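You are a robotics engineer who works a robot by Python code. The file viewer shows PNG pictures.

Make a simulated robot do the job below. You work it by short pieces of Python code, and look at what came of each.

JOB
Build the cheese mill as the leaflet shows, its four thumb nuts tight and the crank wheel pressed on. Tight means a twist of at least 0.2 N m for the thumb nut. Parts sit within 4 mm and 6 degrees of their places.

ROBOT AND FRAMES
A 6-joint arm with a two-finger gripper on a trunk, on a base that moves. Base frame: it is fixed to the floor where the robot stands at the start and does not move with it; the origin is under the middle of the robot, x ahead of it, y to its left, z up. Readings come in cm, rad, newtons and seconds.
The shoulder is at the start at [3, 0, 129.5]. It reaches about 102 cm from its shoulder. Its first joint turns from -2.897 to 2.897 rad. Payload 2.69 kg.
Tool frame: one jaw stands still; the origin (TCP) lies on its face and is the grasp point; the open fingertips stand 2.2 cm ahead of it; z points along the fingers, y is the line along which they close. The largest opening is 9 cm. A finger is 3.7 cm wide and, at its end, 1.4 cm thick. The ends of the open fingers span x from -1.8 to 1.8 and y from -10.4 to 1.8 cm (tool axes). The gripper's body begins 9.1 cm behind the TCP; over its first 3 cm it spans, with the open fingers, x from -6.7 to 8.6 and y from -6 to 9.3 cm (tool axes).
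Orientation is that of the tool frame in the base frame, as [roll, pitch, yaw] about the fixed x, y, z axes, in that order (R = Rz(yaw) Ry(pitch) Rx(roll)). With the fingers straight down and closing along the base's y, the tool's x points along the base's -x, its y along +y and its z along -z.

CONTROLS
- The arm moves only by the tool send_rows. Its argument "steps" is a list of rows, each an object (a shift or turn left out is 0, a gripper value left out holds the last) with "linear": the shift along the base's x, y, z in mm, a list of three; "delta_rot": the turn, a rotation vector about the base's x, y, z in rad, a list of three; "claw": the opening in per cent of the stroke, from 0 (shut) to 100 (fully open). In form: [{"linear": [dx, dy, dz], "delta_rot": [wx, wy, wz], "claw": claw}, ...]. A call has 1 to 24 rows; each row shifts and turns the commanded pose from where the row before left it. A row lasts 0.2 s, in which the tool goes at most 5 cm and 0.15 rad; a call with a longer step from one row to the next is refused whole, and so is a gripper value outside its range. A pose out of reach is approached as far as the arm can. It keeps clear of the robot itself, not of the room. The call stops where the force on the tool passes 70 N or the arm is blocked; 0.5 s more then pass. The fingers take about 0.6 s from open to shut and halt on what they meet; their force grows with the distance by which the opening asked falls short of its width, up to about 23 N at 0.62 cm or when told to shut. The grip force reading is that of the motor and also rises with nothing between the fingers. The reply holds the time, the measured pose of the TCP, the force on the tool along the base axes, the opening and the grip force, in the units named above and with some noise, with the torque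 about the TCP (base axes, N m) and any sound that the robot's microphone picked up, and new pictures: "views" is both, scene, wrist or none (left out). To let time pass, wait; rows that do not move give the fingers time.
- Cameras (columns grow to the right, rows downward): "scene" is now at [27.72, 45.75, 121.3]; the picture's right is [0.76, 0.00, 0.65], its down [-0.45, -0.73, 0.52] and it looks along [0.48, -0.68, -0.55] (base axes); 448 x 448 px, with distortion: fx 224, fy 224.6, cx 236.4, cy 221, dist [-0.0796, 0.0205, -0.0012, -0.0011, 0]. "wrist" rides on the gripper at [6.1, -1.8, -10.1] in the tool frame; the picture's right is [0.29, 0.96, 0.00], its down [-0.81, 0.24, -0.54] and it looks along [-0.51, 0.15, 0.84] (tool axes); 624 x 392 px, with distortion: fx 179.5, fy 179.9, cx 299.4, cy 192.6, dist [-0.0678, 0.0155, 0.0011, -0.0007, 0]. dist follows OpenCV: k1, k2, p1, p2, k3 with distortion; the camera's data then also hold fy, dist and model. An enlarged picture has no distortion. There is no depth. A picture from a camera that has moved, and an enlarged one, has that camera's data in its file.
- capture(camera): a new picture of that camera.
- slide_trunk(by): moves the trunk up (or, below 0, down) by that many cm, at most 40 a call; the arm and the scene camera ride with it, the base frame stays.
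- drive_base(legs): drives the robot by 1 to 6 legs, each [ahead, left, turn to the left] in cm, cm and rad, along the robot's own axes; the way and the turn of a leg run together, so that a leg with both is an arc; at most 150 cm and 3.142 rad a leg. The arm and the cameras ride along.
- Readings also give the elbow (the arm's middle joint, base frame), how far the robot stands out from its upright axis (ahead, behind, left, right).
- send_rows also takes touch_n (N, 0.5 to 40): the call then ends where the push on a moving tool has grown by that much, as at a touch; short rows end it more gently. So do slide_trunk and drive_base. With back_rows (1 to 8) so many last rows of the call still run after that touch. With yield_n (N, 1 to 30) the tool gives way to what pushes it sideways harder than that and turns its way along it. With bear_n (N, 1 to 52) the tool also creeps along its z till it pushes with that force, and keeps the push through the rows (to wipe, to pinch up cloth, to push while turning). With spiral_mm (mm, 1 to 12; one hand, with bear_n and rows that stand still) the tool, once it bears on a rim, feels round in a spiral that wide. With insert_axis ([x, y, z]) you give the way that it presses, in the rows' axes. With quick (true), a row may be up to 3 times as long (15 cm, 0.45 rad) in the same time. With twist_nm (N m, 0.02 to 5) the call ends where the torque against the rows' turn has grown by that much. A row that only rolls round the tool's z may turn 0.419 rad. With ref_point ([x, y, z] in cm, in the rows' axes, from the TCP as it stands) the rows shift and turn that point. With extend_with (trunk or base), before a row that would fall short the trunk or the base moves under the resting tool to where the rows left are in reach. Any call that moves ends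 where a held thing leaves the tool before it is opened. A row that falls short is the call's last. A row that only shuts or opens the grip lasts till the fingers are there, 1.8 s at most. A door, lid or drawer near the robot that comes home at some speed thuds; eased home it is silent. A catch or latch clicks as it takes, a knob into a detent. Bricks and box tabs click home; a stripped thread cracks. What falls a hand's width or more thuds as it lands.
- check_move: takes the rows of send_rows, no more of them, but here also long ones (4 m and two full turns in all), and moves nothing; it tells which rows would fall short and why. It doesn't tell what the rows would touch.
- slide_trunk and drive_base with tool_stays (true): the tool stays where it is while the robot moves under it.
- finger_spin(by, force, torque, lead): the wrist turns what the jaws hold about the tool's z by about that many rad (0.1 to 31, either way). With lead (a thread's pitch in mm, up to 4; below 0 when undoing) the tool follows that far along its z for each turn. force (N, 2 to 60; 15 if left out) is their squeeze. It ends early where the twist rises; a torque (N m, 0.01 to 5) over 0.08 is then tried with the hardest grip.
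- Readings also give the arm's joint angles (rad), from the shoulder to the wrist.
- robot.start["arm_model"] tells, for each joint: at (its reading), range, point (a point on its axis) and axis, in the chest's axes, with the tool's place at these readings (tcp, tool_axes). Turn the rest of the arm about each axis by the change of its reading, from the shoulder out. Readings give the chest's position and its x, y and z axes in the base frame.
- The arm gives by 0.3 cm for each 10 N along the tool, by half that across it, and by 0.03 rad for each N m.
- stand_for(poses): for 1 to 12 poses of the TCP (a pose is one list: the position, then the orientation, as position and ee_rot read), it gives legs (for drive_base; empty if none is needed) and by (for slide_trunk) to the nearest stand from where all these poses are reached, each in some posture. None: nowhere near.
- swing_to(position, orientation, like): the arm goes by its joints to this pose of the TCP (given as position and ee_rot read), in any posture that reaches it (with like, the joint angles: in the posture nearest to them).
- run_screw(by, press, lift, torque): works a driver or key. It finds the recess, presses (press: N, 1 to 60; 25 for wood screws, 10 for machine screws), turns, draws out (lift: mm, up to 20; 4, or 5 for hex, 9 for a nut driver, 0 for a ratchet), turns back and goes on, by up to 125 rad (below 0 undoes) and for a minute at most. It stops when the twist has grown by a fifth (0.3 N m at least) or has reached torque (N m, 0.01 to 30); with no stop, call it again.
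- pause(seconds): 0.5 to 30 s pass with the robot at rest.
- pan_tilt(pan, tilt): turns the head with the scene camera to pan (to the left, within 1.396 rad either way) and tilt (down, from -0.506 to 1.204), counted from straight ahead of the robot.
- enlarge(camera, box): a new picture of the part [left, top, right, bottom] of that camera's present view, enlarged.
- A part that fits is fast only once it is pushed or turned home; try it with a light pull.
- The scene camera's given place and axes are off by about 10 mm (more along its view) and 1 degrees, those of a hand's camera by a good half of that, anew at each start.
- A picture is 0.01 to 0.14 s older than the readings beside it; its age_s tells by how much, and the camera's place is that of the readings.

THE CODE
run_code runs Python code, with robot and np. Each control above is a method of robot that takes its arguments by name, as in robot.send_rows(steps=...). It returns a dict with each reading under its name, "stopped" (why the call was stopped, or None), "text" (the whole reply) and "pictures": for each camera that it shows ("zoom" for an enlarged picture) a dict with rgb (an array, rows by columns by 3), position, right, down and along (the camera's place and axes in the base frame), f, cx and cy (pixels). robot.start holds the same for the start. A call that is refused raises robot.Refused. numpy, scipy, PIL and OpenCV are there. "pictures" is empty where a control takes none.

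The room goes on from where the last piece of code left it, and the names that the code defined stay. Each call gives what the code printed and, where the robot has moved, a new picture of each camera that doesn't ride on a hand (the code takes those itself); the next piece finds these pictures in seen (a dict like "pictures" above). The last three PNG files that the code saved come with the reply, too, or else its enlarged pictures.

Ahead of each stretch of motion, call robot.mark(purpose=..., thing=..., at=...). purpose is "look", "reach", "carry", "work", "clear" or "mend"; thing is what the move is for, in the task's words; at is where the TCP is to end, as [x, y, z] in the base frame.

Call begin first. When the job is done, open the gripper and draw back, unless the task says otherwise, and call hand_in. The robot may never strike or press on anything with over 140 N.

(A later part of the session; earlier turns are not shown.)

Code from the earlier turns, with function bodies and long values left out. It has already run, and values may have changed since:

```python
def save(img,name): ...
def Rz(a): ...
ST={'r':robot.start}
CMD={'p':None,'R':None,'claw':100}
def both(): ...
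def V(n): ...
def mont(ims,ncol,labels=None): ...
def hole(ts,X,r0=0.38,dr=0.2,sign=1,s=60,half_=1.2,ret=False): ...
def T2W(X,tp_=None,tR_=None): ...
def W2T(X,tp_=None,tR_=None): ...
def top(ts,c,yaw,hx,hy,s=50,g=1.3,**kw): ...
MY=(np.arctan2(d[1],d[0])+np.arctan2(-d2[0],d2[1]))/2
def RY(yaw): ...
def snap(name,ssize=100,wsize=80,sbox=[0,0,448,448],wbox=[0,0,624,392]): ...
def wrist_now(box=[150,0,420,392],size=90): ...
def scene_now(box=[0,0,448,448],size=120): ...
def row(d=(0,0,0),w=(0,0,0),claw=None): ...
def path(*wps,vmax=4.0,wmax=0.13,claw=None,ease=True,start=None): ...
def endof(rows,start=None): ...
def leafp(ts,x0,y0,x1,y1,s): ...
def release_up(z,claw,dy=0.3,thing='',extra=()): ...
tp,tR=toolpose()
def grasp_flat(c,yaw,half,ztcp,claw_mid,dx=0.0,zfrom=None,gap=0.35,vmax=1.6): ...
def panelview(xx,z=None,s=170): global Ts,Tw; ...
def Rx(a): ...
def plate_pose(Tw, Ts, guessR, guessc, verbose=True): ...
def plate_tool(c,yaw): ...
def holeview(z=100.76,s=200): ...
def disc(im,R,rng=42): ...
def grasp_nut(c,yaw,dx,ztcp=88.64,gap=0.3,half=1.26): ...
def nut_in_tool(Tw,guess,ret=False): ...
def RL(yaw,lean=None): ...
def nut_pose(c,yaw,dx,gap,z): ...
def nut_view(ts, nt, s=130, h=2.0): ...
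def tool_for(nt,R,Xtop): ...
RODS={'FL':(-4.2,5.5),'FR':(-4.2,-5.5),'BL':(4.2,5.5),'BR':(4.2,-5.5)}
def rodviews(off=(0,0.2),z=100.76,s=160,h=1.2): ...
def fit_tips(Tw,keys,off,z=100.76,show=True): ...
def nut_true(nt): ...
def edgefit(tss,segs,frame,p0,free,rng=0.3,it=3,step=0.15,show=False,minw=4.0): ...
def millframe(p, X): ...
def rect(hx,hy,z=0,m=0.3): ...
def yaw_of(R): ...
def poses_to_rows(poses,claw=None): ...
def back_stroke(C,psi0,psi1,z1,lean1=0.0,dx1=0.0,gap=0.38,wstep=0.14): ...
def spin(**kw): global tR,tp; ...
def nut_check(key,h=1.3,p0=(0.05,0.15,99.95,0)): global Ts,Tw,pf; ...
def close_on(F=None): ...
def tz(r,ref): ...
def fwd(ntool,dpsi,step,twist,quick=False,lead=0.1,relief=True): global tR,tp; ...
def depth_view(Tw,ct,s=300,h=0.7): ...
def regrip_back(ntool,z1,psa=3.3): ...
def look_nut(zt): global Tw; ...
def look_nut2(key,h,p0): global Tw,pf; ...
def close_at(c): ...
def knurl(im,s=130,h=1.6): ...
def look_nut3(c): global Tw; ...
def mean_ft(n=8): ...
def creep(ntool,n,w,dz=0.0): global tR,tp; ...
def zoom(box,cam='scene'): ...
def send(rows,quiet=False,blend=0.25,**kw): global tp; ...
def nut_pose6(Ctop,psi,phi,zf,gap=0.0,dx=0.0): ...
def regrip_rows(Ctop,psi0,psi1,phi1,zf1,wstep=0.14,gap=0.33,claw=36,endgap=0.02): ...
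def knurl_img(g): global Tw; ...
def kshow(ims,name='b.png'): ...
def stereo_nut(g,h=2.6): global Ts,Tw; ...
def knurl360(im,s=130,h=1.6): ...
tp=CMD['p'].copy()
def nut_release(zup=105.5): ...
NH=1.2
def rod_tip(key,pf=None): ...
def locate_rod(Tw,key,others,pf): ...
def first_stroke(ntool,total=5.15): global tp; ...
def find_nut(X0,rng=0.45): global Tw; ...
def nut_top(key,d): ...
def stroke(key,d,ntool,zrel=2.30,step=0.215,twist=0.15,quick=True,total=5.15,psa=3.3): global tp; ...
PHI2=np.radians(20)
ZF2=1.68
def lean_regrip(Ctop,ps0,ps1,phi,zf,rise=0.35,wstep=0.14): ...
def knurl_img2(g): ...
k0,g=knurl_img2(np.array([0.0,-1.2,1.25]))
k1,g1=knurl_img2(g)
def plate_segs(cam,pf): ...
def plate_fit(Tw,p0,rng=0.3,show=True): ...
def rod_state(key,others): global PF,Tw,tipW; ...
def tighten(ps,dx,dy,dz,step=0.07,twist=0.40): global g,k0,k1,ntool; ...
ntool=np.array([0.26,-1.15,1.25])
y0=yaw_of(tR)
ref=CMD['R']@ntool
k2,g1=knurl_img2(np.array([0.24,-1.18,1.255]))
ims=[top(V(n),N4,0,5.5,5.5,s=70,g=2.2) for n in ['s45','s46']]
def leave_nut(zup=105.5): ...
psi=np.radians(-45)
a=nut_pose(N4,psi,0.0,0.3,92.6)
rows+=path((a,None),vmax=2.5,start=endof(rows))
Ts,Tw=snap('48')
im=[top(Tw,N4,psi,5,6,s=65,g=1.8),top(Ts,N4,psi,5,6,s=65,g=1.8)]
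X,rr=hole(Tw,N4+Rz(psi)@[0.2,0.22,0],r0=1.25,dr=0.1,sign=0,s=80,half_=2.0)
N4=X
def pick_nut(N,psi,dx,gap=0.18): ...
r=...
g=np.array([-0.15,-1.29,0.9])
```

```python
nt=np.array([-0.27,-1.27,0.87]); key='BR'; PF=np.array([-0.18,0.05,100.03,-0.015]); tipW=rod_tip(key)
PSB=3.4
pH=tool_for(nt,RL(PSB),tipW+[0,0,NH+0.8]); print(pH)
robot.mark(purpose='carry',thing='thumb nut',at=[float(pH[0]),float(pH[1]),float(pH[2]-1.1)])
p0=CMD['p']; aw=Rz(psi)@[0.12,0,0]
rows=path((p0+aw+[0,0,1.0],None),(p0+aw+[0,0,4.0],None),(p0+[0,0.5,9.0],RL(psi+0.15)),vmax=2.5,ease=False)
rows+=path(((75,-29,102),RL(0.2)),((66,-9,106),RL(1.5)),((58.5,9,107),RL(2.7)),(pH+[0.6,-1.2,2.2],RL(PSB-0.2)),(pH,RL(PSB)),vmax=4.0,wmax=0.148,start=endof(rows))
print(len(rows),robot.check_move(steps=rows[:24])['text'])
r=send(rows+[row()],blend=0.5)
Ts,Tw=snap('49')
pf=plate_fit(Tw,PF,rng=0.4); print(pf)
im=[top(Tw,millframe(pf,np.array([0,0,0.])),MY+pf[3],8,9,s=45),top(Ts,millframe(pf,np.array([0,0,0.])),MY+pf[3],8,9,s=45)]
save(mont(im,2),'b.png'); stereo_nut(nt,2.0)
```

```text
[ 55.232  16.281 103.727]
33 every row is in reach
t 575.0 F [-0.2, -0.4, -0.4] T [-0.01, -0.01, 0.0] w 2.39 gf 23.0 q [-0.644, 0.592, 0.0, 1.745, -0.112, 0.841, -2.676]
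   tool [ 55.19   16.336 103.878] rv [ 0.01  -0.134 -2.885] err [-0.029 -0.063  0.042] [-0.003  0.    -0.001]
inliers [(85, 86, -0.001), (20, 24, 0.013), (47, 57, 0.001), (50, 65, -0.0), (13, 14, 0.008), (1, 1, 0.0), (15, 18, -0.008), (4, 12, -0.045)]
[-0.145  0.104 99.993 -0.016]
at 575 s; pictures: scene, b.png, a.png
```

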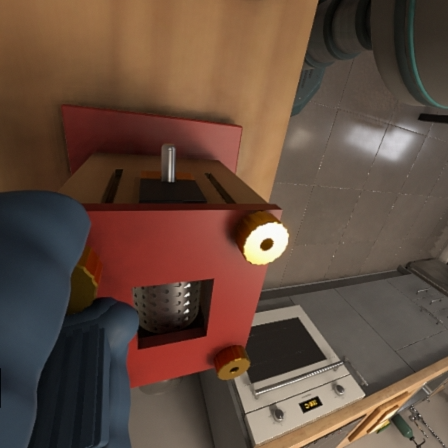

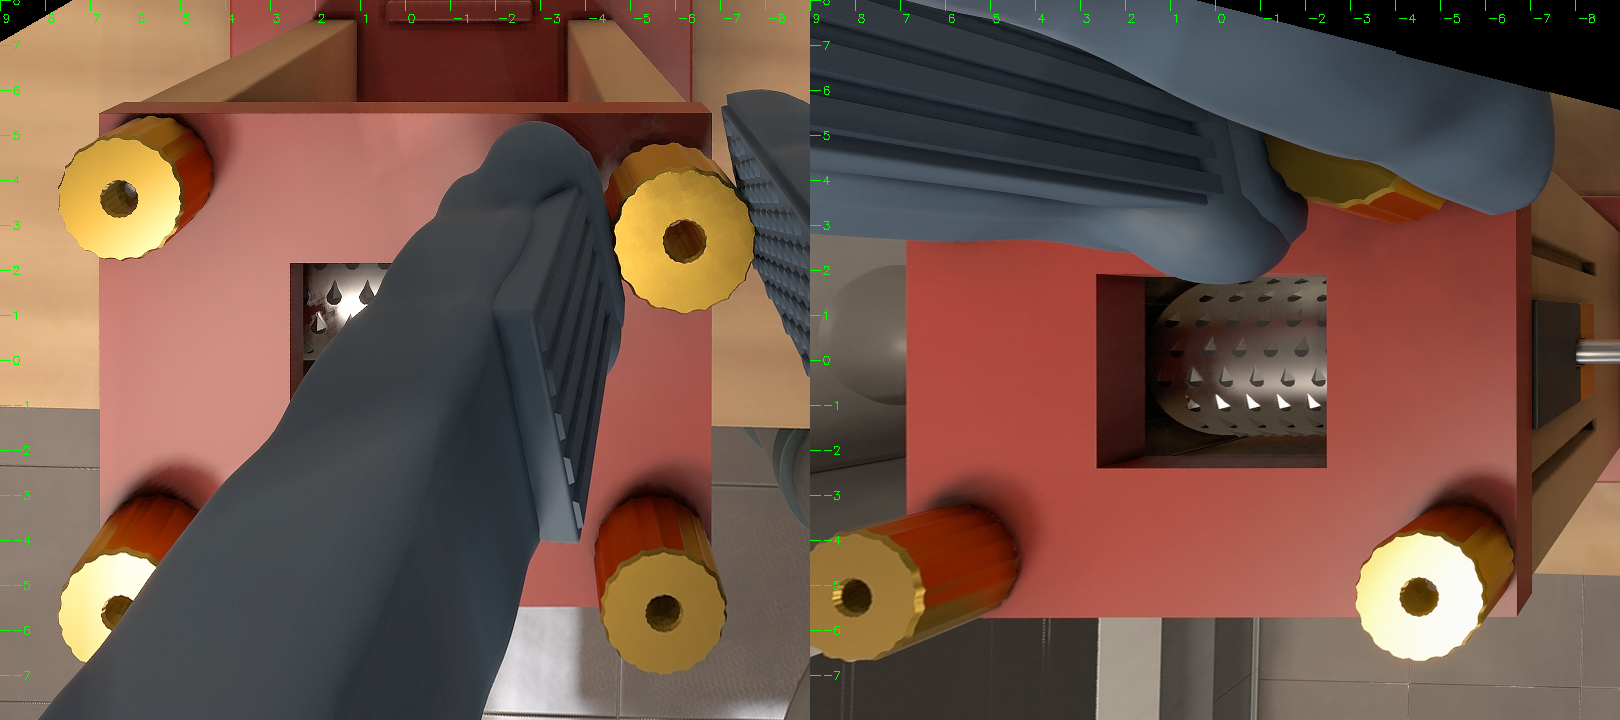

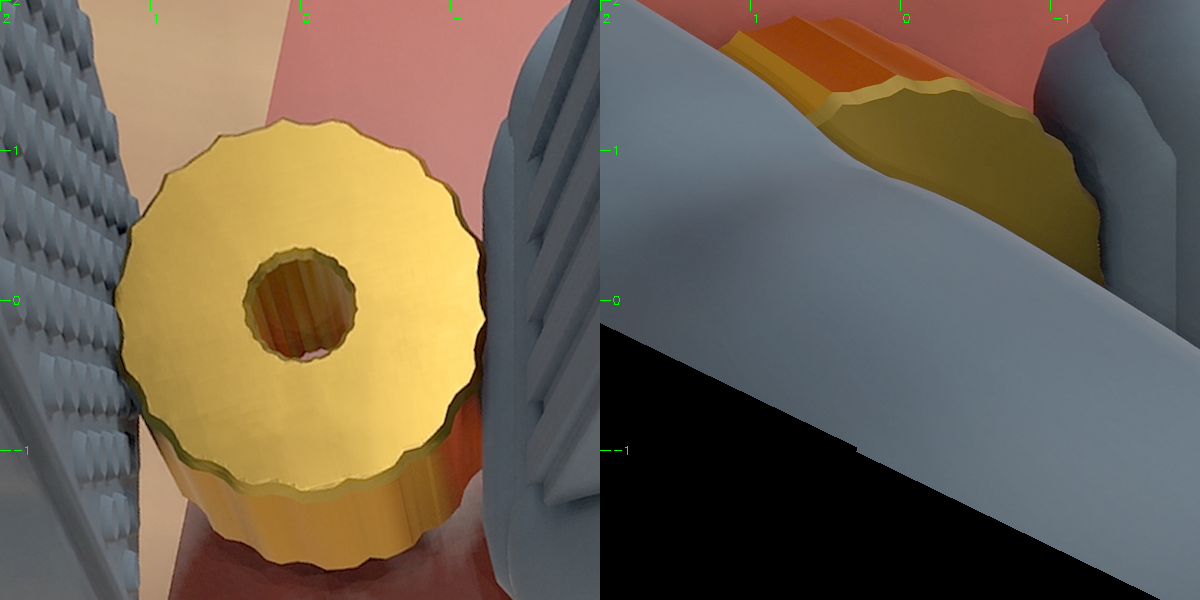

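```python
PF=pf.copy(); nt=nt+[0.01,0.0,0.04]
d=rod_state('BR',[])
r=send([row((d[0],d[1],0.5*(d[2]+0.15))),row((0,0,0.5*(d[2]+0.15))),row()],blend=0)
d=rod_state('BR',[]); save(nut_view(Tw,nt),'a.png')
```

```text
inliers [(85, 86, -0.002), (21, 25, 0.018), (48, 57, -0.001), (51, 67, 0.0), (13, 13, 0.007), (0, 1, 0.052), (15, 18, -0.01), (3, 11, -0.03)]
plate [-0.146  0.104 99.992 -0.016]
to go [-0.017 -0.04  -0.902]
t 575.6 F [-0.1, 0.1, -0.3] T [-0.03, 0.01, 0.0] w 2.39 gf 23.4 q [-0.644, 0.604, 0.0, 1.752, -0.115, 0.824, -2.674]
   tool [ 55.227  16.388 103.016] rv [ 0.01  -0.136 -2.883] err [ 0.025  0.029 -0.068] [-0.005  0.     0.001]
inliers [(85, 86, -0.0), (20, 29, 0.014), (46, 55, -0.005), (51, 64, 0.001), (14, 14, 0.001), (1, 2, -0.028), (14, 18, -0.007), (3, 16, 0.011)]
plate [ -0.136   0.081 100.095  -0.014]
to go [ 0.025 -0.01  -0.045]
at 576 s; pictures: scene, a.png
```

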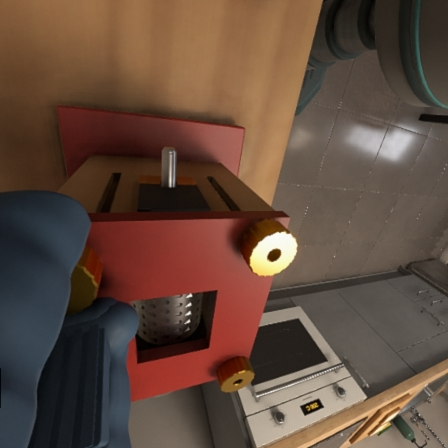

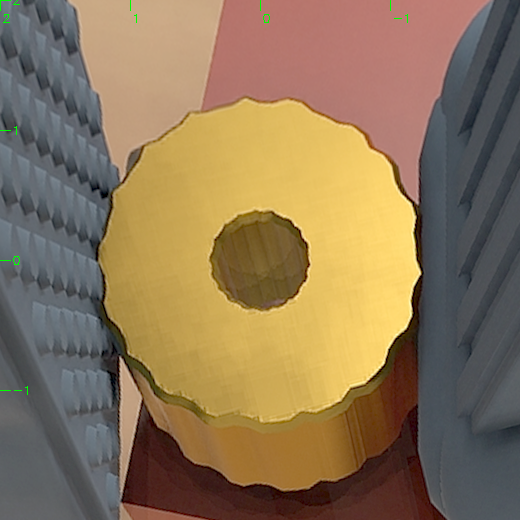

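```python
r=send([row((0.02,-0.01,0.0))]+[row()]*4,bear_n=3.0,insert_axis=[0,0,-1])
PF[2]=100.05
d=rod_state('BR',[])
if d[2]>0.2 and np.hypot(d[0],d[1])<0.12:
    ntool=np.array([nt[0]+0.03,-1.21,0.9])
    r=first_stroke(ntool,5.35)
    Tw=wrist_now([0,0,624,392],80)
    PF=plate_fit(Tw,[-0.2,0.05,99.98,-0.015],rng=0.4); print('plate',PF)
    print('nut by plate',W2T(millframe(PF,np.array([*RODS['BR'],1.54]))))
X=find_nut(T2W(nt)); print(W2T(X))
save(mont([nut_view(Tw,W2T(X)),depth_view(Tw,W2T(X))],2),'b.png')
```

```text
t 576.8 F [-0.2, -3.2, 3.2] T [-0.04, -0.01, 0.01] w 2.39 gf 22.6 q [-0.644, 0.611, 0.0, 1.752, -0.115, 0.817, -2.672]
   >> mean force: [-0.23, -0.71, 0.29]
   tool [ 55.054  16.317 102.524] rv [ 0.009 -0.134 -2.883] err [0. 0. 0.] [0. 0. 0.]
inliers [(69, 86, 0.002), (19, 27, -0.001), (43, 55, 0.002), (52, 66, -0.001), (13, 13, -0.001), (1, 2, -0.012), (15, 18, -0.008), (4, 14, -0.02)]
plate [-0.289  0.061 99.914 -0.012]
to go [0.035 0.012 0.332]
t 582.0 F [-0.8, -2.2, 1.9] T [-0.03, 0.0, 0.0] w 2.39 gf 22.9 q [-0.618, 0.586, 0.0, 1.801, 0.096, 0.698, 0.7]
   tool [ 54.605  18.449 102.54 ] rv [ 0.082 -0.003 -0.155] err [0. 0. 0.] [0. 0. 0.]
t 584.6 F [-1.8, -1.1, 1.9] T [0.0, -0.01, 0.01] w 2.39 gf 23.1 q [-0.644, 0.595, 0.0, 1.785, -0.112, 0.719, 2.676]
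   tool [ 55.634  17.204 102.374] yaw -1.95 err [-0.147  0.141 -0.137] twist about nut -0.006
inliers [(62, 63, -0.001), (62, 64, -0.0), (0, 0, None), (10, 26, 0.013), (29, 29, 0.018), (29, 29, -0.009), (24, 24, 0.006), (6, 17, -0.014)]
plate [ -0.23    0.082 100.053  -0.017]
nut by plate [-0.134 -1.282  0.815]
[-0.276 -1.277  0.91 ]
at 585 s; pictures: scene, b.png
```

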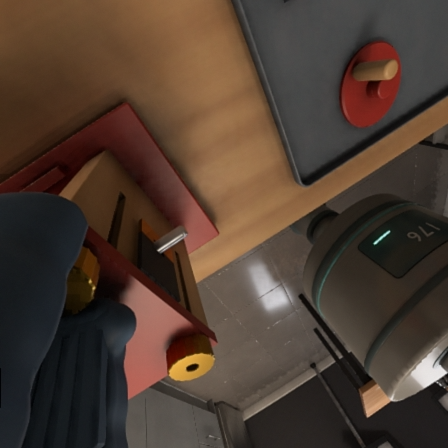

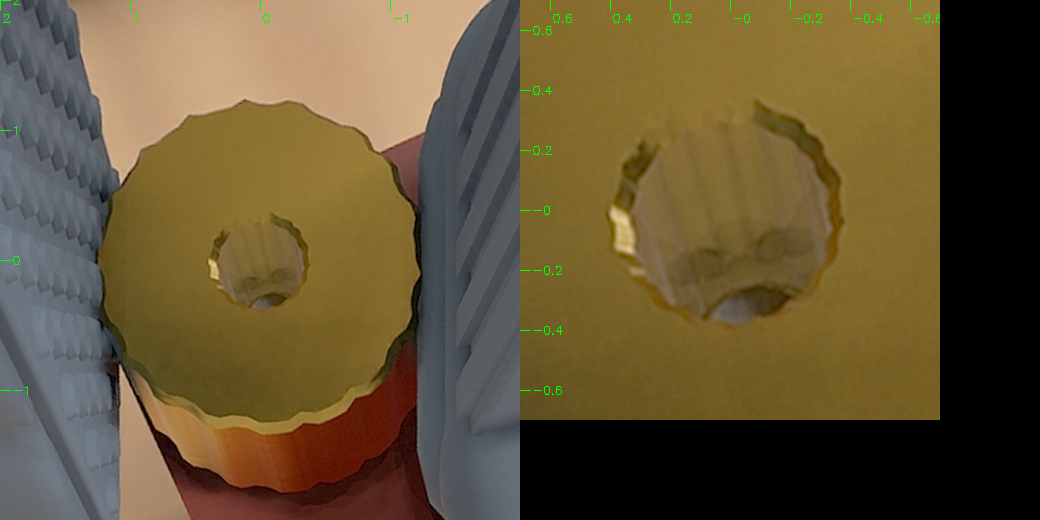

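```python
PF[2]=99.99; dN=0.81
for k in range(4):
    r,ntool,im=stroke('BR',dN,ntool,zrel=2.32 if k<3 else 2.27,step=0.23,twist=0.15,total=5.5,psa=3.48)
    if r['stopped']: break
    dN-=0.087
X=find_nut(T2W(ntool+[-0.03,-0.06,0])); print(W2T(X),dN,k)
save(depth_view(Tw,W2T(X)),'b.png'); stereo_nut(W2T(X),2.0)
```

```text
back: F [0.2, 1.1, 0.3] q7 -2.73
nut in tool [-0.024 -1.351  0.649]
shut: F [-0.4, -1.7, 1.6] w 2.5
t 596.7 F [0.7, 1.7, 0.0] T [0.02, -0.05, 0.02] w 2.45 gf 22.7 q [-0.653, 0.593, 0.0, 1.799, -0.154, 0.707, 2.789]
   tool [ 55.663  16.838 102.197] yaw -2.02 err [ 0.004  0.049 -0.078] twist about nut 0.041
back: F [-0.1, -2.0, 1.1] q7 -2.728
nut in tool [ 0.019 -1.352  0.729]
shut: F [0.7, -4.5, 0.9] w 2.5
t 608.8 F [1.2, 1.1, 0.7] T [0.02, -0.03, -0.03] w 2.44 gf 23.4 q [-0.653, 0.592, 0.0, 1.799, -0.157, 0.707, 2.793]
   tool [ 55.64   16.832 102.271] yaw -2.023 err [-0.044  0.055 -0.004] twist about nut -0.012
back: F [2.2, -1.9, 2.3] q7 -2.731
nut in tool [-0.018 -1.352  0.816]
shut: F [-0.3, -3.6, 1.6] w 2.47
t 620.2 F [-0.2, -2.2, -0.5] T [-0.02, -0.06, 0.03] w 2.47 gf 22.5 q [-0.653, 0.593, 0.0, 1.799, -0.154, 0.707, 2.782]
   tool [ 55.656  16.895 102.008] yaw -2.016 err [-0.053  0.079 -0.267] twist about nut 0.006
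back: F [0.7, 0.2, 1.2] q7 -2.733
nut in tool [-0.017 -1.326  0.86 ]
shut: F [-0.6, -1.1, 0.0] w 2.41
t 630.5 F [-0.8, -1.9, 1.2] T [0.0, 0.01, -0.12] w 2.4 gf 23.1 q [-0.611, 0.585, 0.0, 1.819, 0.113, 0.656, 0.792]
   >> stopped in row 17: the torque grew by the amount asked; the commanded pose is now the measured one
   tool [ 54.888  18.352 102.149] yaw -0.268 err [0. 0. 0.] twist about nut -0.117
[-0.011 -1.271  0.863] 0.5490000000000002 3
at 631 s; pictures: scene, b.png, a.png
```

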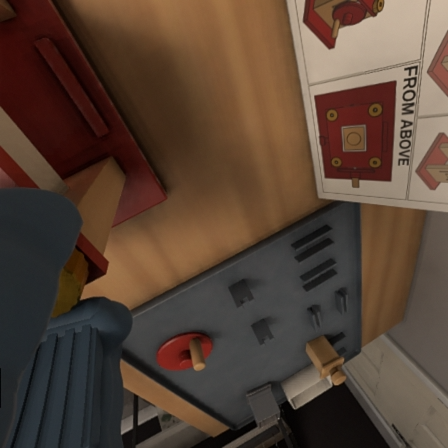

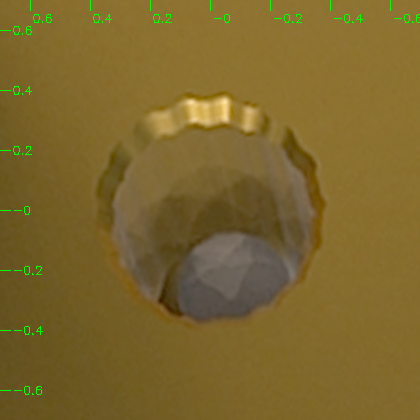

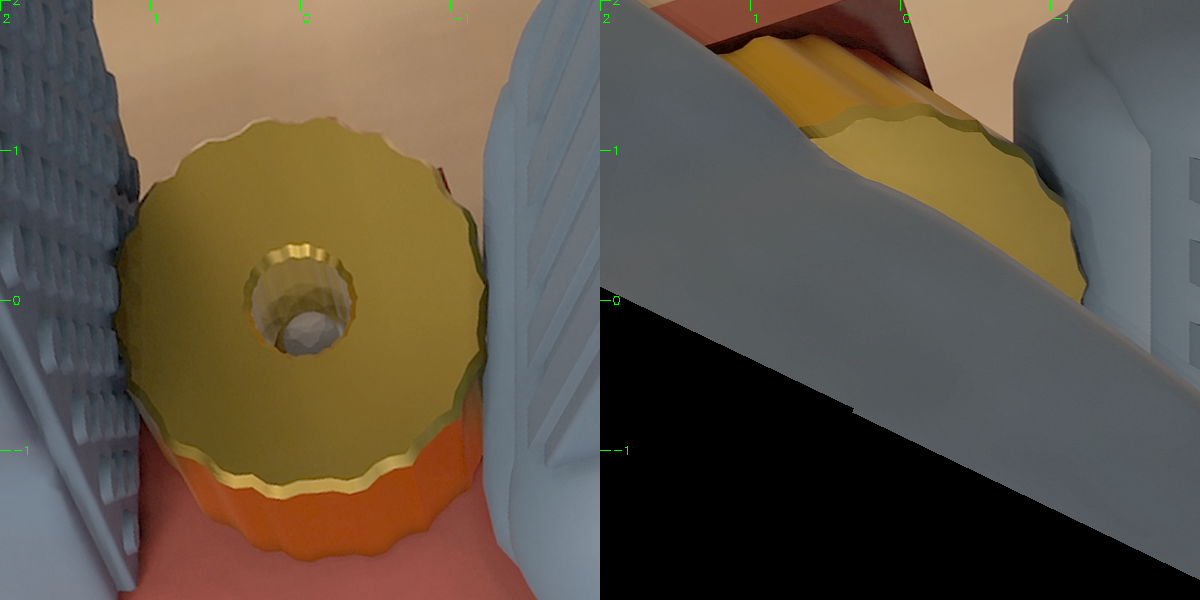

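```python
F=np.array(ST['r']['force'])
Ctop=CMD['p']+CMD['R']@[0.0,-1.21,0.95]+F*[0.013,0.013,0]; print(Ctop,PF[2]+1.2)
ps0=yaw_of(CMD['R']); ps=3.76; rows=lean_regrip(Ctop,ps0,ps,PHI2,ZF2-0.05,wstep=0.22); print(len(rows),robot.check_move(steps=rows[:24])['text'])
r=send(rows[:-3],blend=0,quick=True,quiet=True); r=send(rows[-3:],blend=0)
g=W2T(Ctop); print(g); stereo_nut(g)
```

```text
[ 54.585  17.267 101.074] 101.19
24 every row is in reach
t 636.4 F [0.4, 0.4, 6.0] T [0.16, 0.05, -0.01] w 2.7 gf 0.0 q [-0.761, 0.628, 0.0, 1.759, -0.463, 0.86, -2.684]
   tool [ 55.081  16.832 102.747] rv [ 0.133 -0.441 -2.483] err [0.095 0.13  0.142] [-0.004  0.006  0.007]
[ 0.015 -1.174  1.203]
at 636 s; pictures: scene, a.png
```

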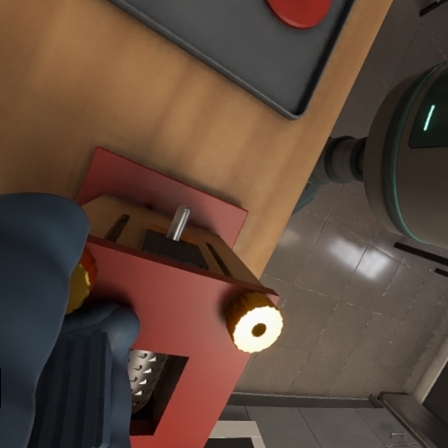

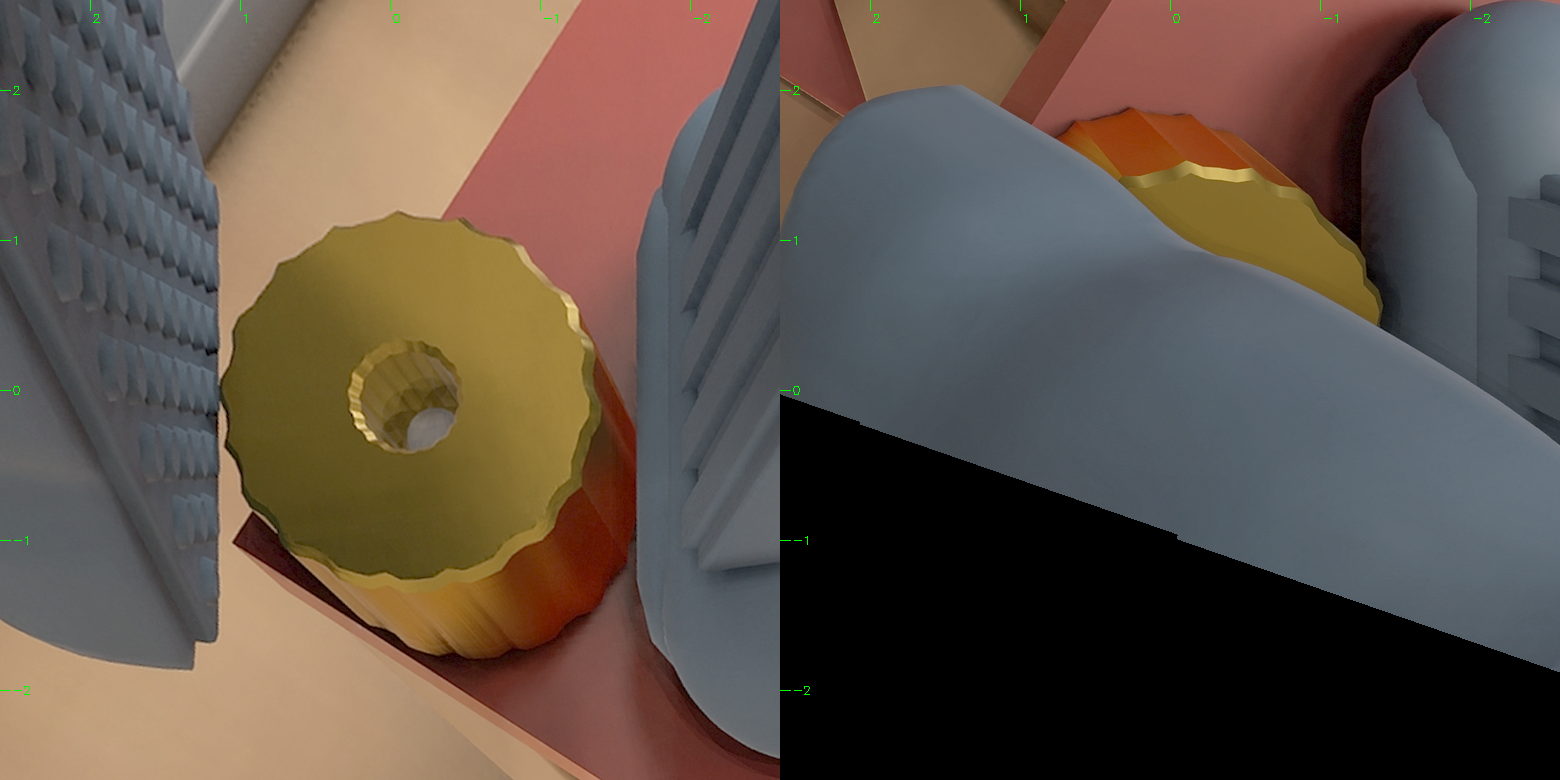

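```python
r=tighten(ps,0.04,-0.03,0.0,step=0.073,twist=0.42)
```

```text
t 637.3 F [0.2, 1.6, 3.1] T [0.02, 0.0, 0.01] w 2.37 gf 22.6 q [-0.764, 0.63, 0.0, 1.759, -0.473, 0.864, -2.674]
   >> mean force: [-0.9, 1.85, 3.79]
   tool [ 54.962  16.849 102.675] rv [ 0.134 -0.45  -2.48 ] err [0.026 0.145 0.069] [-0.011  0.002  0.008]
[ 0.003 -1.184  1.256]
t 644.9 F [-5.3, -3.3, 28.9] T [0.29, -0.09, 0.34] w 2.37 gf 23.0 q [-0.63, 0.77, 0.0, 1.491, -0.012, 1.222, -1.616]
   tool [ 54.262  16.902 102.583] rv [0.192 0.38  2.226] err [0. 0. 0.] [0. 0. 0.]
turned 86.9036382755506 twist 0.3361842953600037
[-0.14  -1.187  1.256]
at 645 s; pictures: scene, b.png, a.png
```

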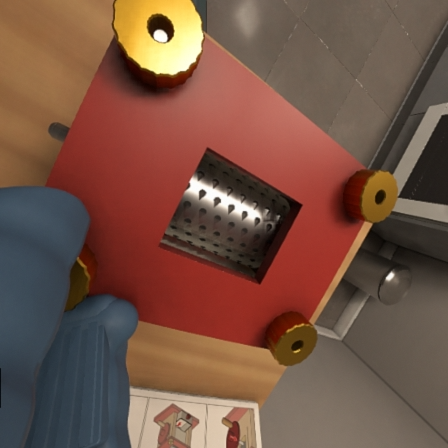

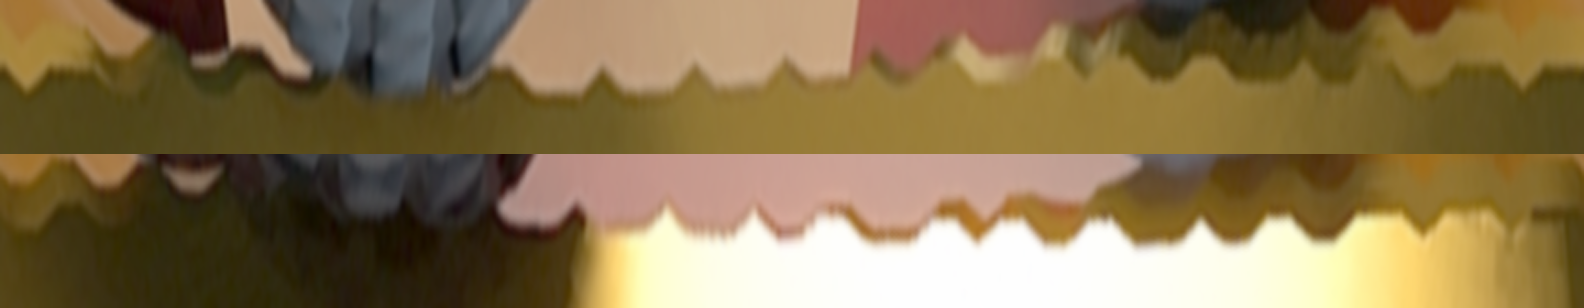

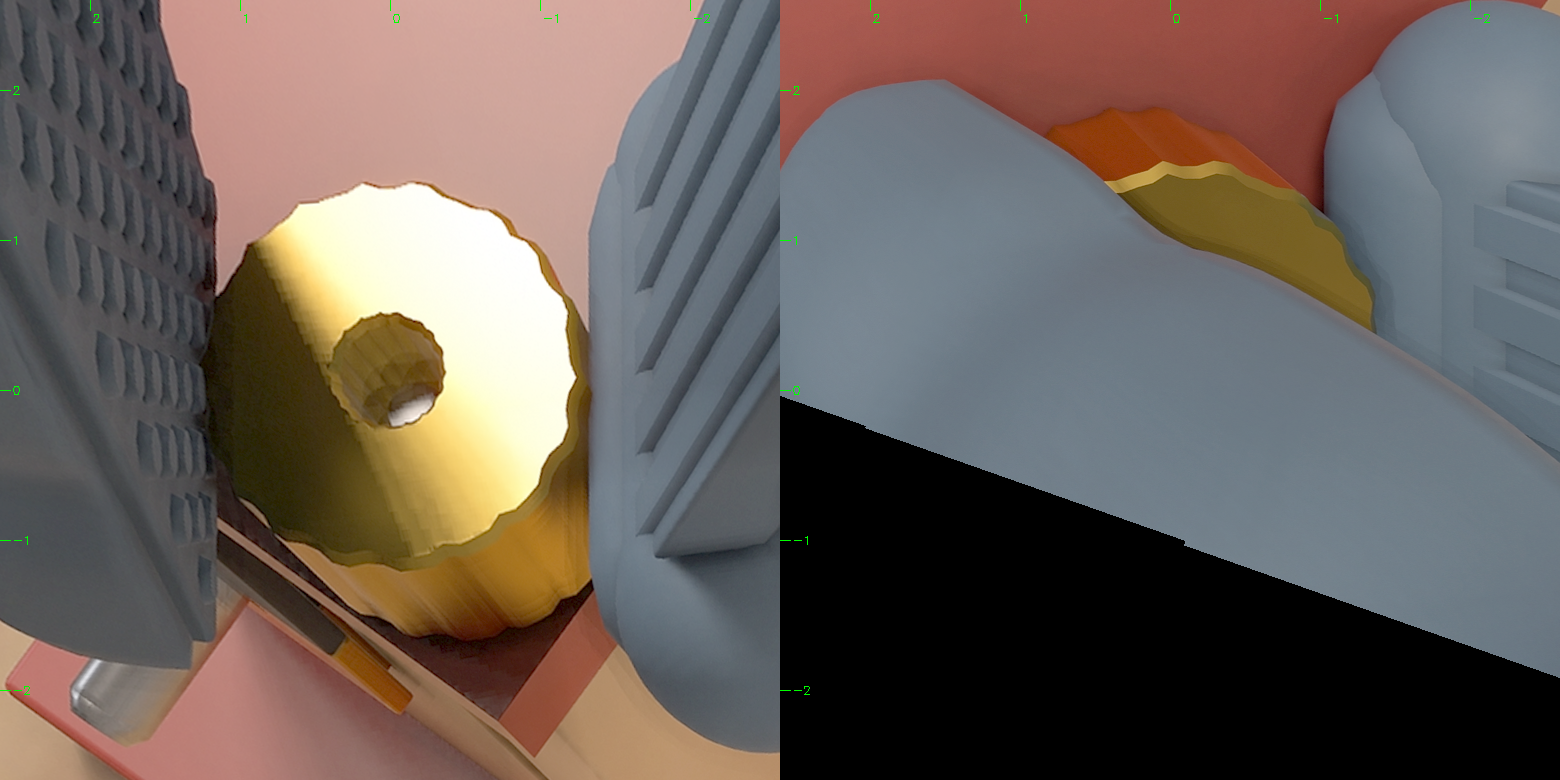

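```python
ntool=np.array([-0.11,-1.15,1.25]); y0=yaw_of(tR); ref=CMD['R']@ntool
r=send([row(w=(0,0,-0.04))]*6,bear_n=28,insert_axis=[0,0,-1],ref_point=[float(x) for x in ref],twist_nm=0.08)
print('turned',np.degrees(y0-yaw_of(tR)),'twist',tz(r,tR@ntool))
k2,g1=knurl_img2(np.array([-0.14,-1.18,1.255])); print(g1)
save(np.concatenate([knurl360(i) for i in (k0,k1,k2)],0),'b.png')
Ts,Tw=snap('50')
PF=plate_fit(Ts,[-0.2,0.05,99.98,-0.015],rng=0.4); print('plate by scene',PF, plate_fit(Tw,[-0.2,0.05,99.98,-0.015],rng=0.4))
im=[top(Tw,millframe(PF,np.array([0,0,1.2])),MY+PF[3],8,9,s=45),top(Ts,millframe(PF,np.array([0,0,1.2])),MY+PF[3],8,9,s=45)]
save(mont(im,2),'a.png')
```

```text
t 646.6 F [-4.7, -3.3, 4.6] T [-0.02, 0.12, 0.0] w 2.37 gf 23.6 q [-0.607, 0.763, 0.0, 1.497, 0.054, 1.222, -1.478]
   >> stopped in row 6: the torque grew by the amount asked; the commanded pose is now the measured one
   tool [ 54.085  16.947 102.561] rv [0.224 0.348 2.035] err [0. 0. 0.] [0. 0. 0.]
turned 11.118850079775388 twist -0.002441964551584158
[-0.044 -1.199  1.247]
inliers [(57, 65, -0.001), (62, 64, 0.0), (45, 56, 0.001), (34, 36, 0.0), (29, 29, 0.01), (27, 29, -0.009), (22, 24, -0.016), (15, 16, 0.011)]
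inliers [(22, 68, -0.002), (20, 30, 0.008), (44, 48, -0.002), (35, 62, -0.001), (6, 25, -0.008), (10, 17, -0.001), (22, 24, 0.001), (7, 24, 0.032)]
plate by scene [-0.147  0.118 99.804 -0.014] [-0.534  0.02  99.742  0.004]
at 647 s; pictures: scene, b.png, a.png
```

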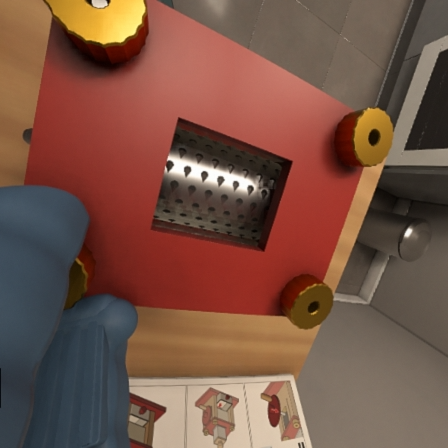

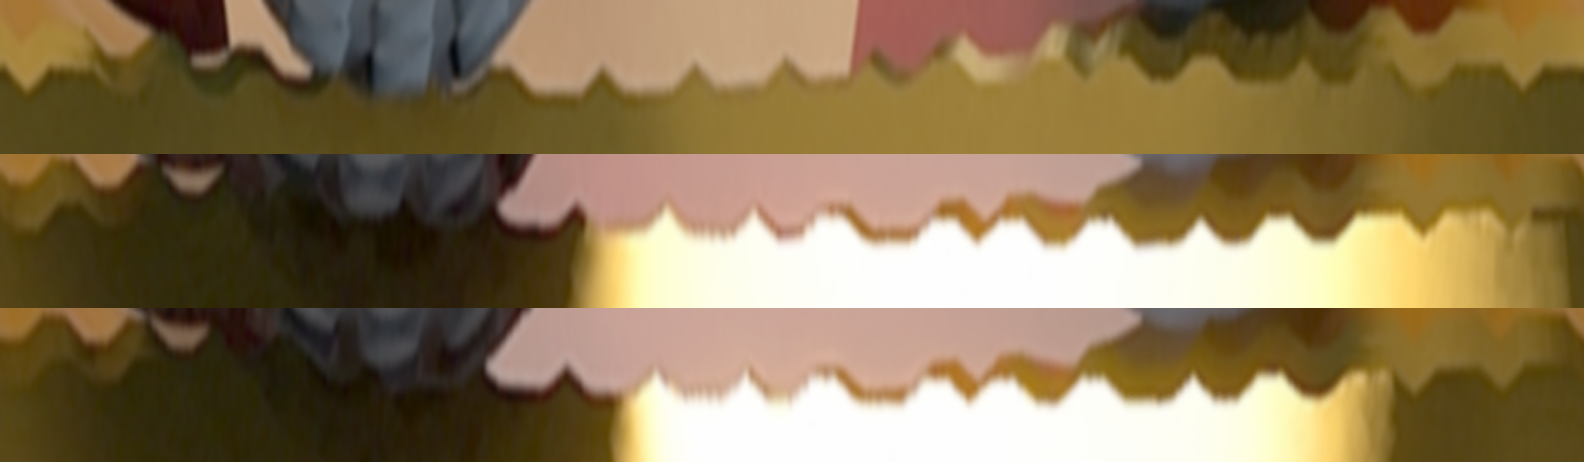

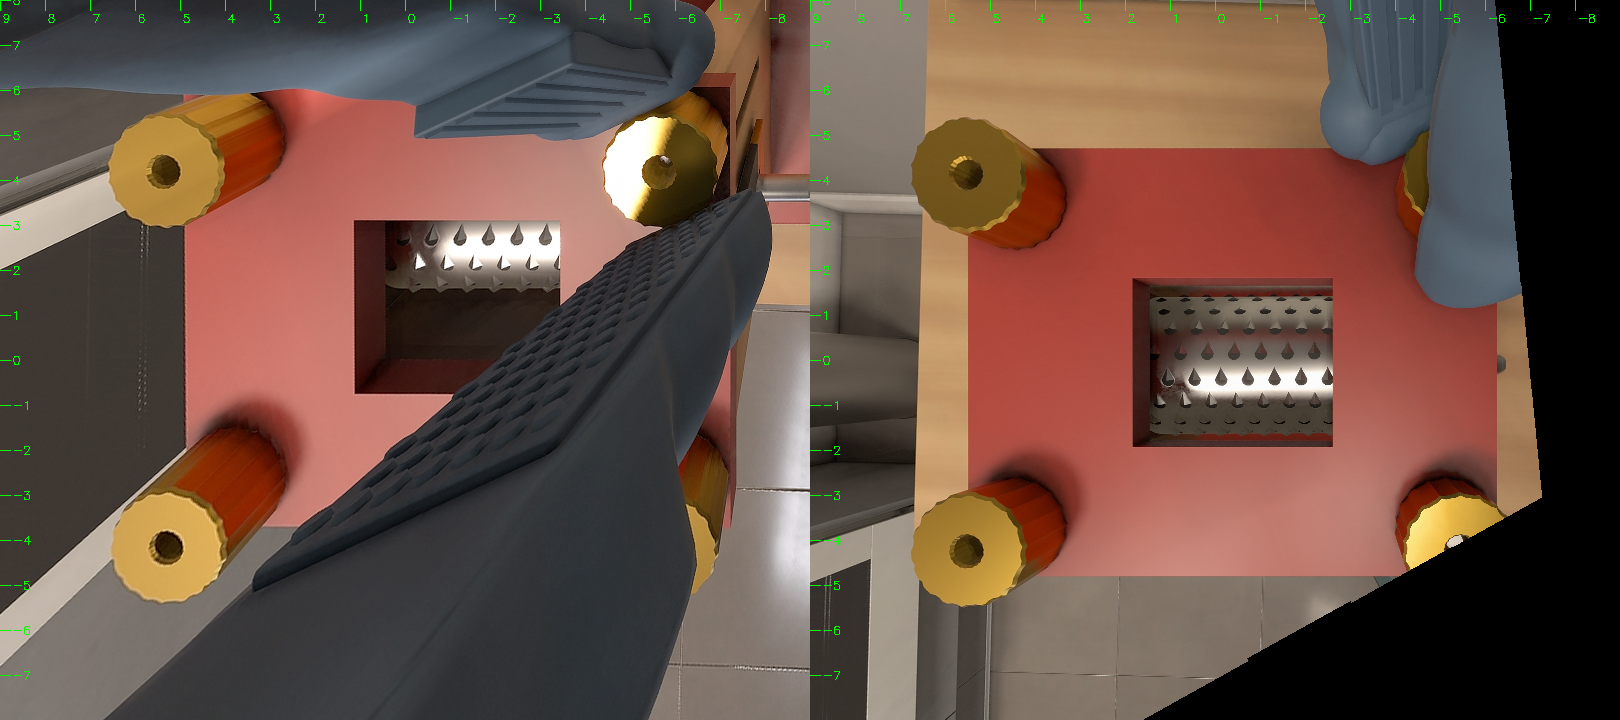

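```python
F=np.array(ST['r']['force']); ps=yaw_of(CMD['R'])
base=CMD['p']+F*[0.015,0.015,0.028]
tgt=base+Rz(MY-0.015)@[-8.4,0,0]+Rz(ps)@[0.03,0.05,0.10]
robot.mark(purpose='reach',thing='thumb nut',at=[float(x) for x in tgt])
rows=[row(base-CMD['p']),row(claw=30),row(Rz(ps)@[0,0.08,0.7],claw=35)]
rows+=path((base+[-0.8,0,2.2],None),(tgt+[1.0,0.1,2.2],None),(tgt+Rz(ps)@[0,0.06,0.9],None),vmax=2.5,start=endof(rows))
p_,R_=endof(rows); d=tgt-p_
rows+=[row(d*0.5,claw=31),row(d*0.3),row(d*0.2),row()]
r=send(rows,blend=0)
g=np.array([0.0,-1.18,1.25]); stereo_nut(g)
```

```text
t 649.6 F [-0.4, -0.5, 1.1] T [-0.01, -0.02, 0.0] w 2.81 gf 0.0 q [-0.689, 0.618, 0.0, 1.775, 0.084, 1.079, -1.417]
   tool [ 45.647  16.638 102.892] rv [0.218 0.344 2.03 ] err [0.079 0.181 0.102] [-0.001 -0.006 -0.005]
at 650 s; pictures: scene, a.png
```

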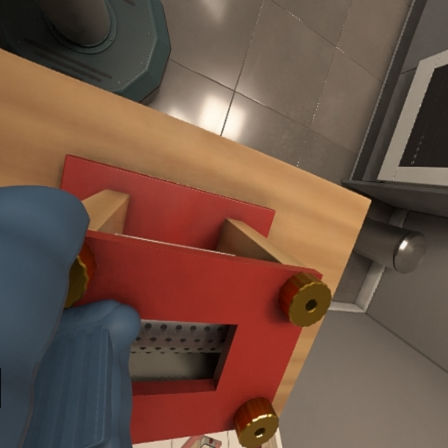

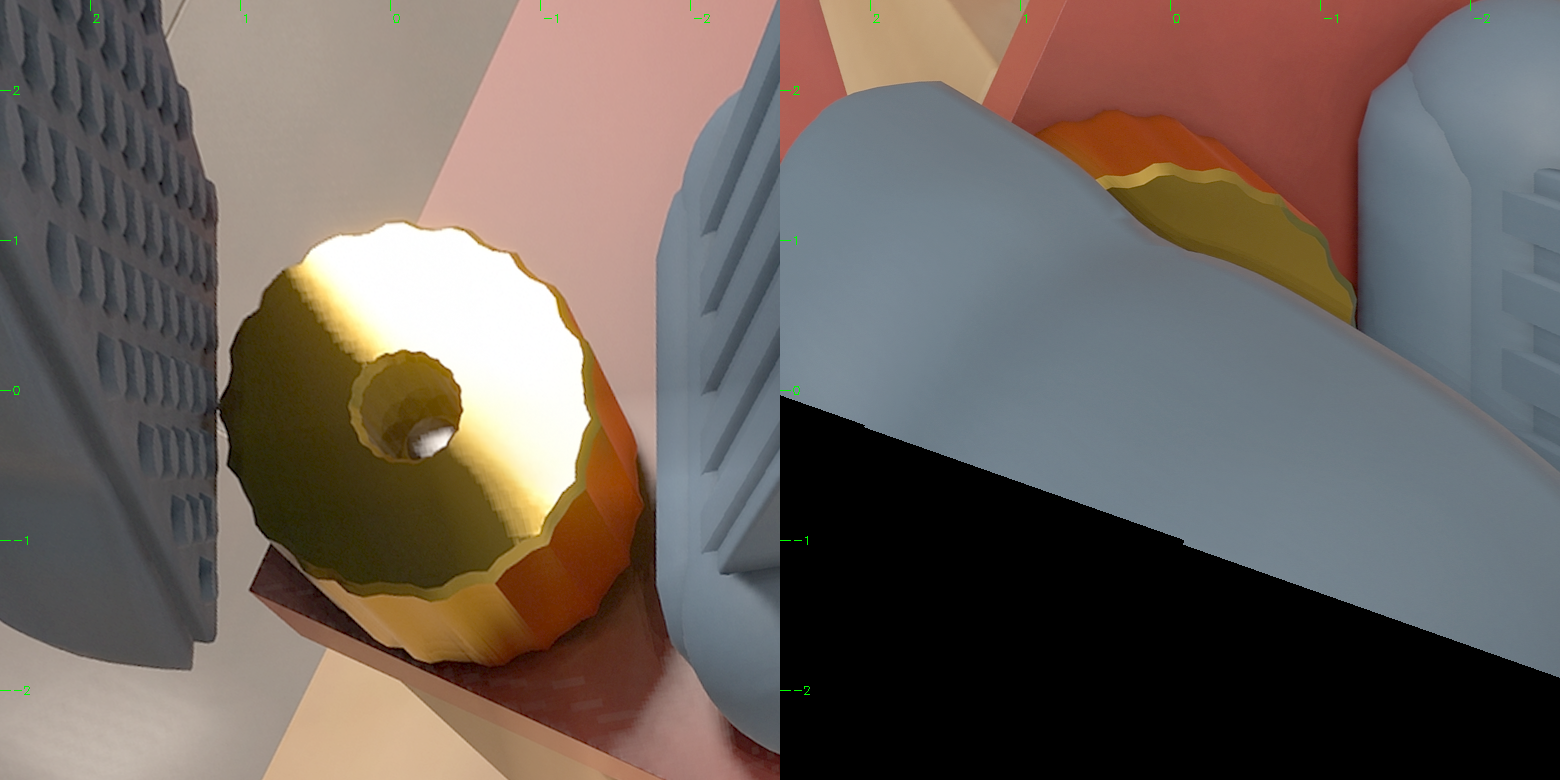

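```python
r=tighten(ps,-0.03,-0.02,-0.1,step=0.058,twist=0.42)
```

```text
t 650.8 F [-0.4, 2.4, 3.9] T [-0.03, 0.1, -0.02] w 2.35 gf 22.8 q [-0.686, 0.618, 0.0, 1.775, 0.091, 1.079, -1.426]
   >> mean force: [-0.23, 1.54, 3.44]
   tool [ 45.778  16.709 102.842] rv [0.23  0.339 2.031] err [0.178 0.27  0.152] [ 0.008 -0.    -0.006]
[ 0.073 -1.204  1.247]
t 658.3 F [-4.4, 5.9, 30.3] T [-0.15, -0.25, 0.25] w 2.39 gf 22.6 q [-0.579, 0.524, 0.0, 1.967, 0.466, 0.78, -0.63]
   tool [ 45.93   17.489 102.711] rv [0.318 0.122 0.844] err [0. 0. 0.] [0. 0. 0.]
turned 68.85569421059614 twist 0.24478905173312815
[ 0.115 -1.176  1.256]
at 658 s; pictures: scene, b.png, a.png
```

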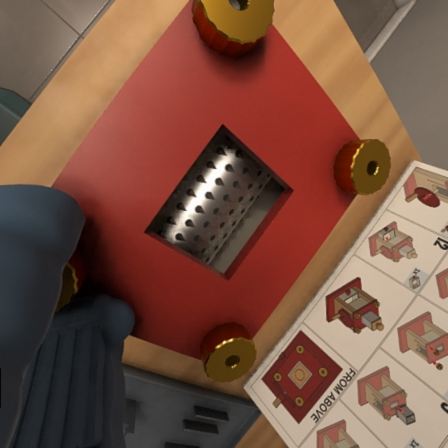

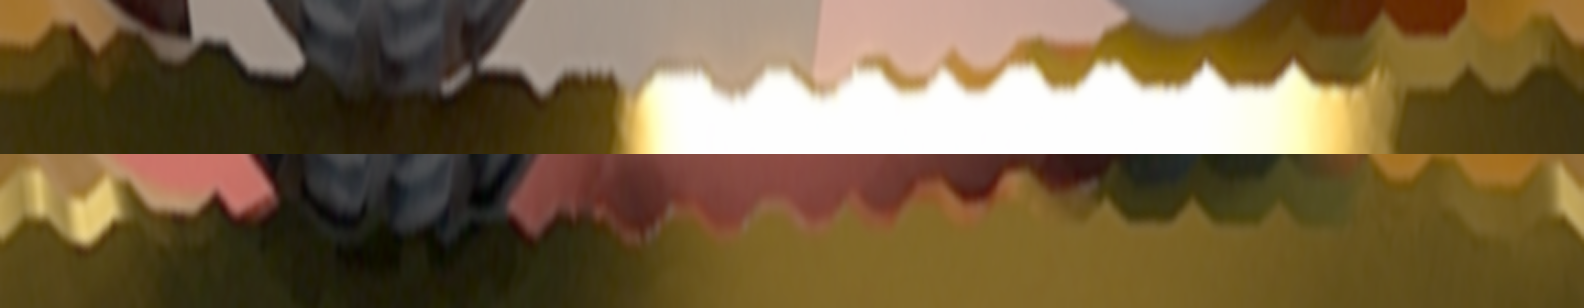

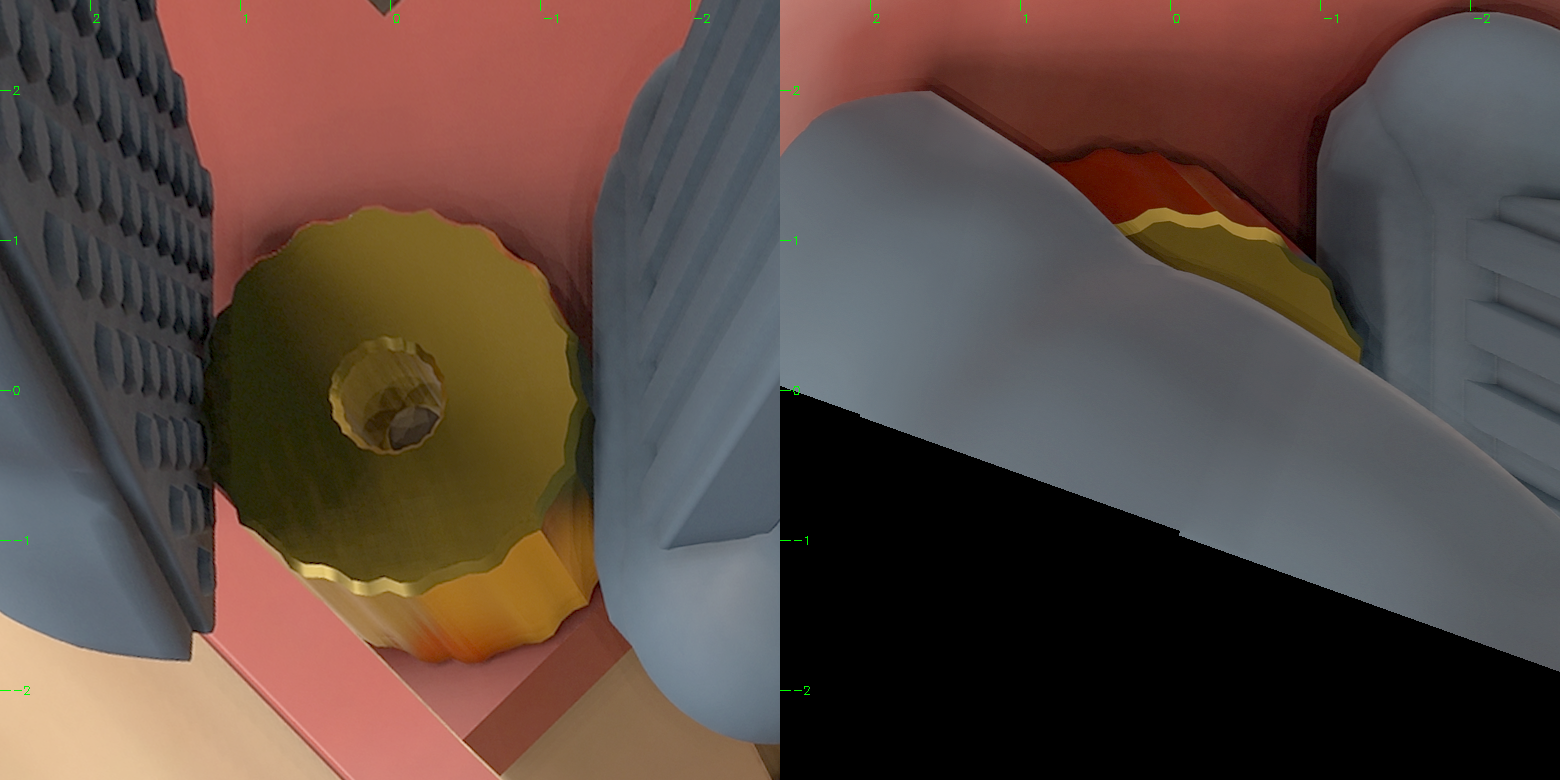

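```python
Ts=scene_now(); print('plate',plate_fit(Ts,[-0.2,0.1,99.9,-0.015],rng=0.4))
leave_nut()
HP=np.array([54.7,-36.6,92.5]); psi=np.radians(-11)
a=HP+Rz(psi)@[0,2.1+0.6,0]; a[2]=96.5
robot.mark(purpose='reach',thing='hopper',at=[float(a[0]),float(a[1]),91.5])
rows=path(((48,2,105),RL(0.45,0.2)),((53.5,-25,100.5),RY(psi)),(a,RY(psi)),vmax=4.5,claw=64)
print(len(rows),robot.check_move(steps=rows[:24])['text'])
r=send(rows+[row()],blend=0.5)
Ts,Tw=snap('51')
im=[top(Tw,HP,psi,5,5,s=78,g=1.5),top(Ts,HP,psi,5,5,s=78,g=1.5)]
save(mont(im,2),'a.png'); both()
```

```text
inliers [(65, 72, 0.0), (51, 51, -0.0), (45, 48, 0.006), (31, 42, -0.001), (29, 29, 0.017), (29, 29, -0.01), (23, 23, -0.011), (20, 23, 0.008)]
plate [  0.024  -0.025 100.049  -0.016]
[1.5, -0.8, -0.4] None
13 every row is in reach
t 663.4 F [-0.8, 0.4, -0.1] T [0.01, 0.01, 0.04] w 5.73 gf 0.1 q [0.403, 0.634, 0.0, 2.0, 0.014, 0.511, -0.208]
   tool [ 55.243 -34.335  95.02 ] rv [ 0.008  0.002 -0.208] err [ 0.014 -0.193 -0.74 ] [ 0.004  0.    -0.008]
at 663 s; pictures: scene, a.png, both.png
```

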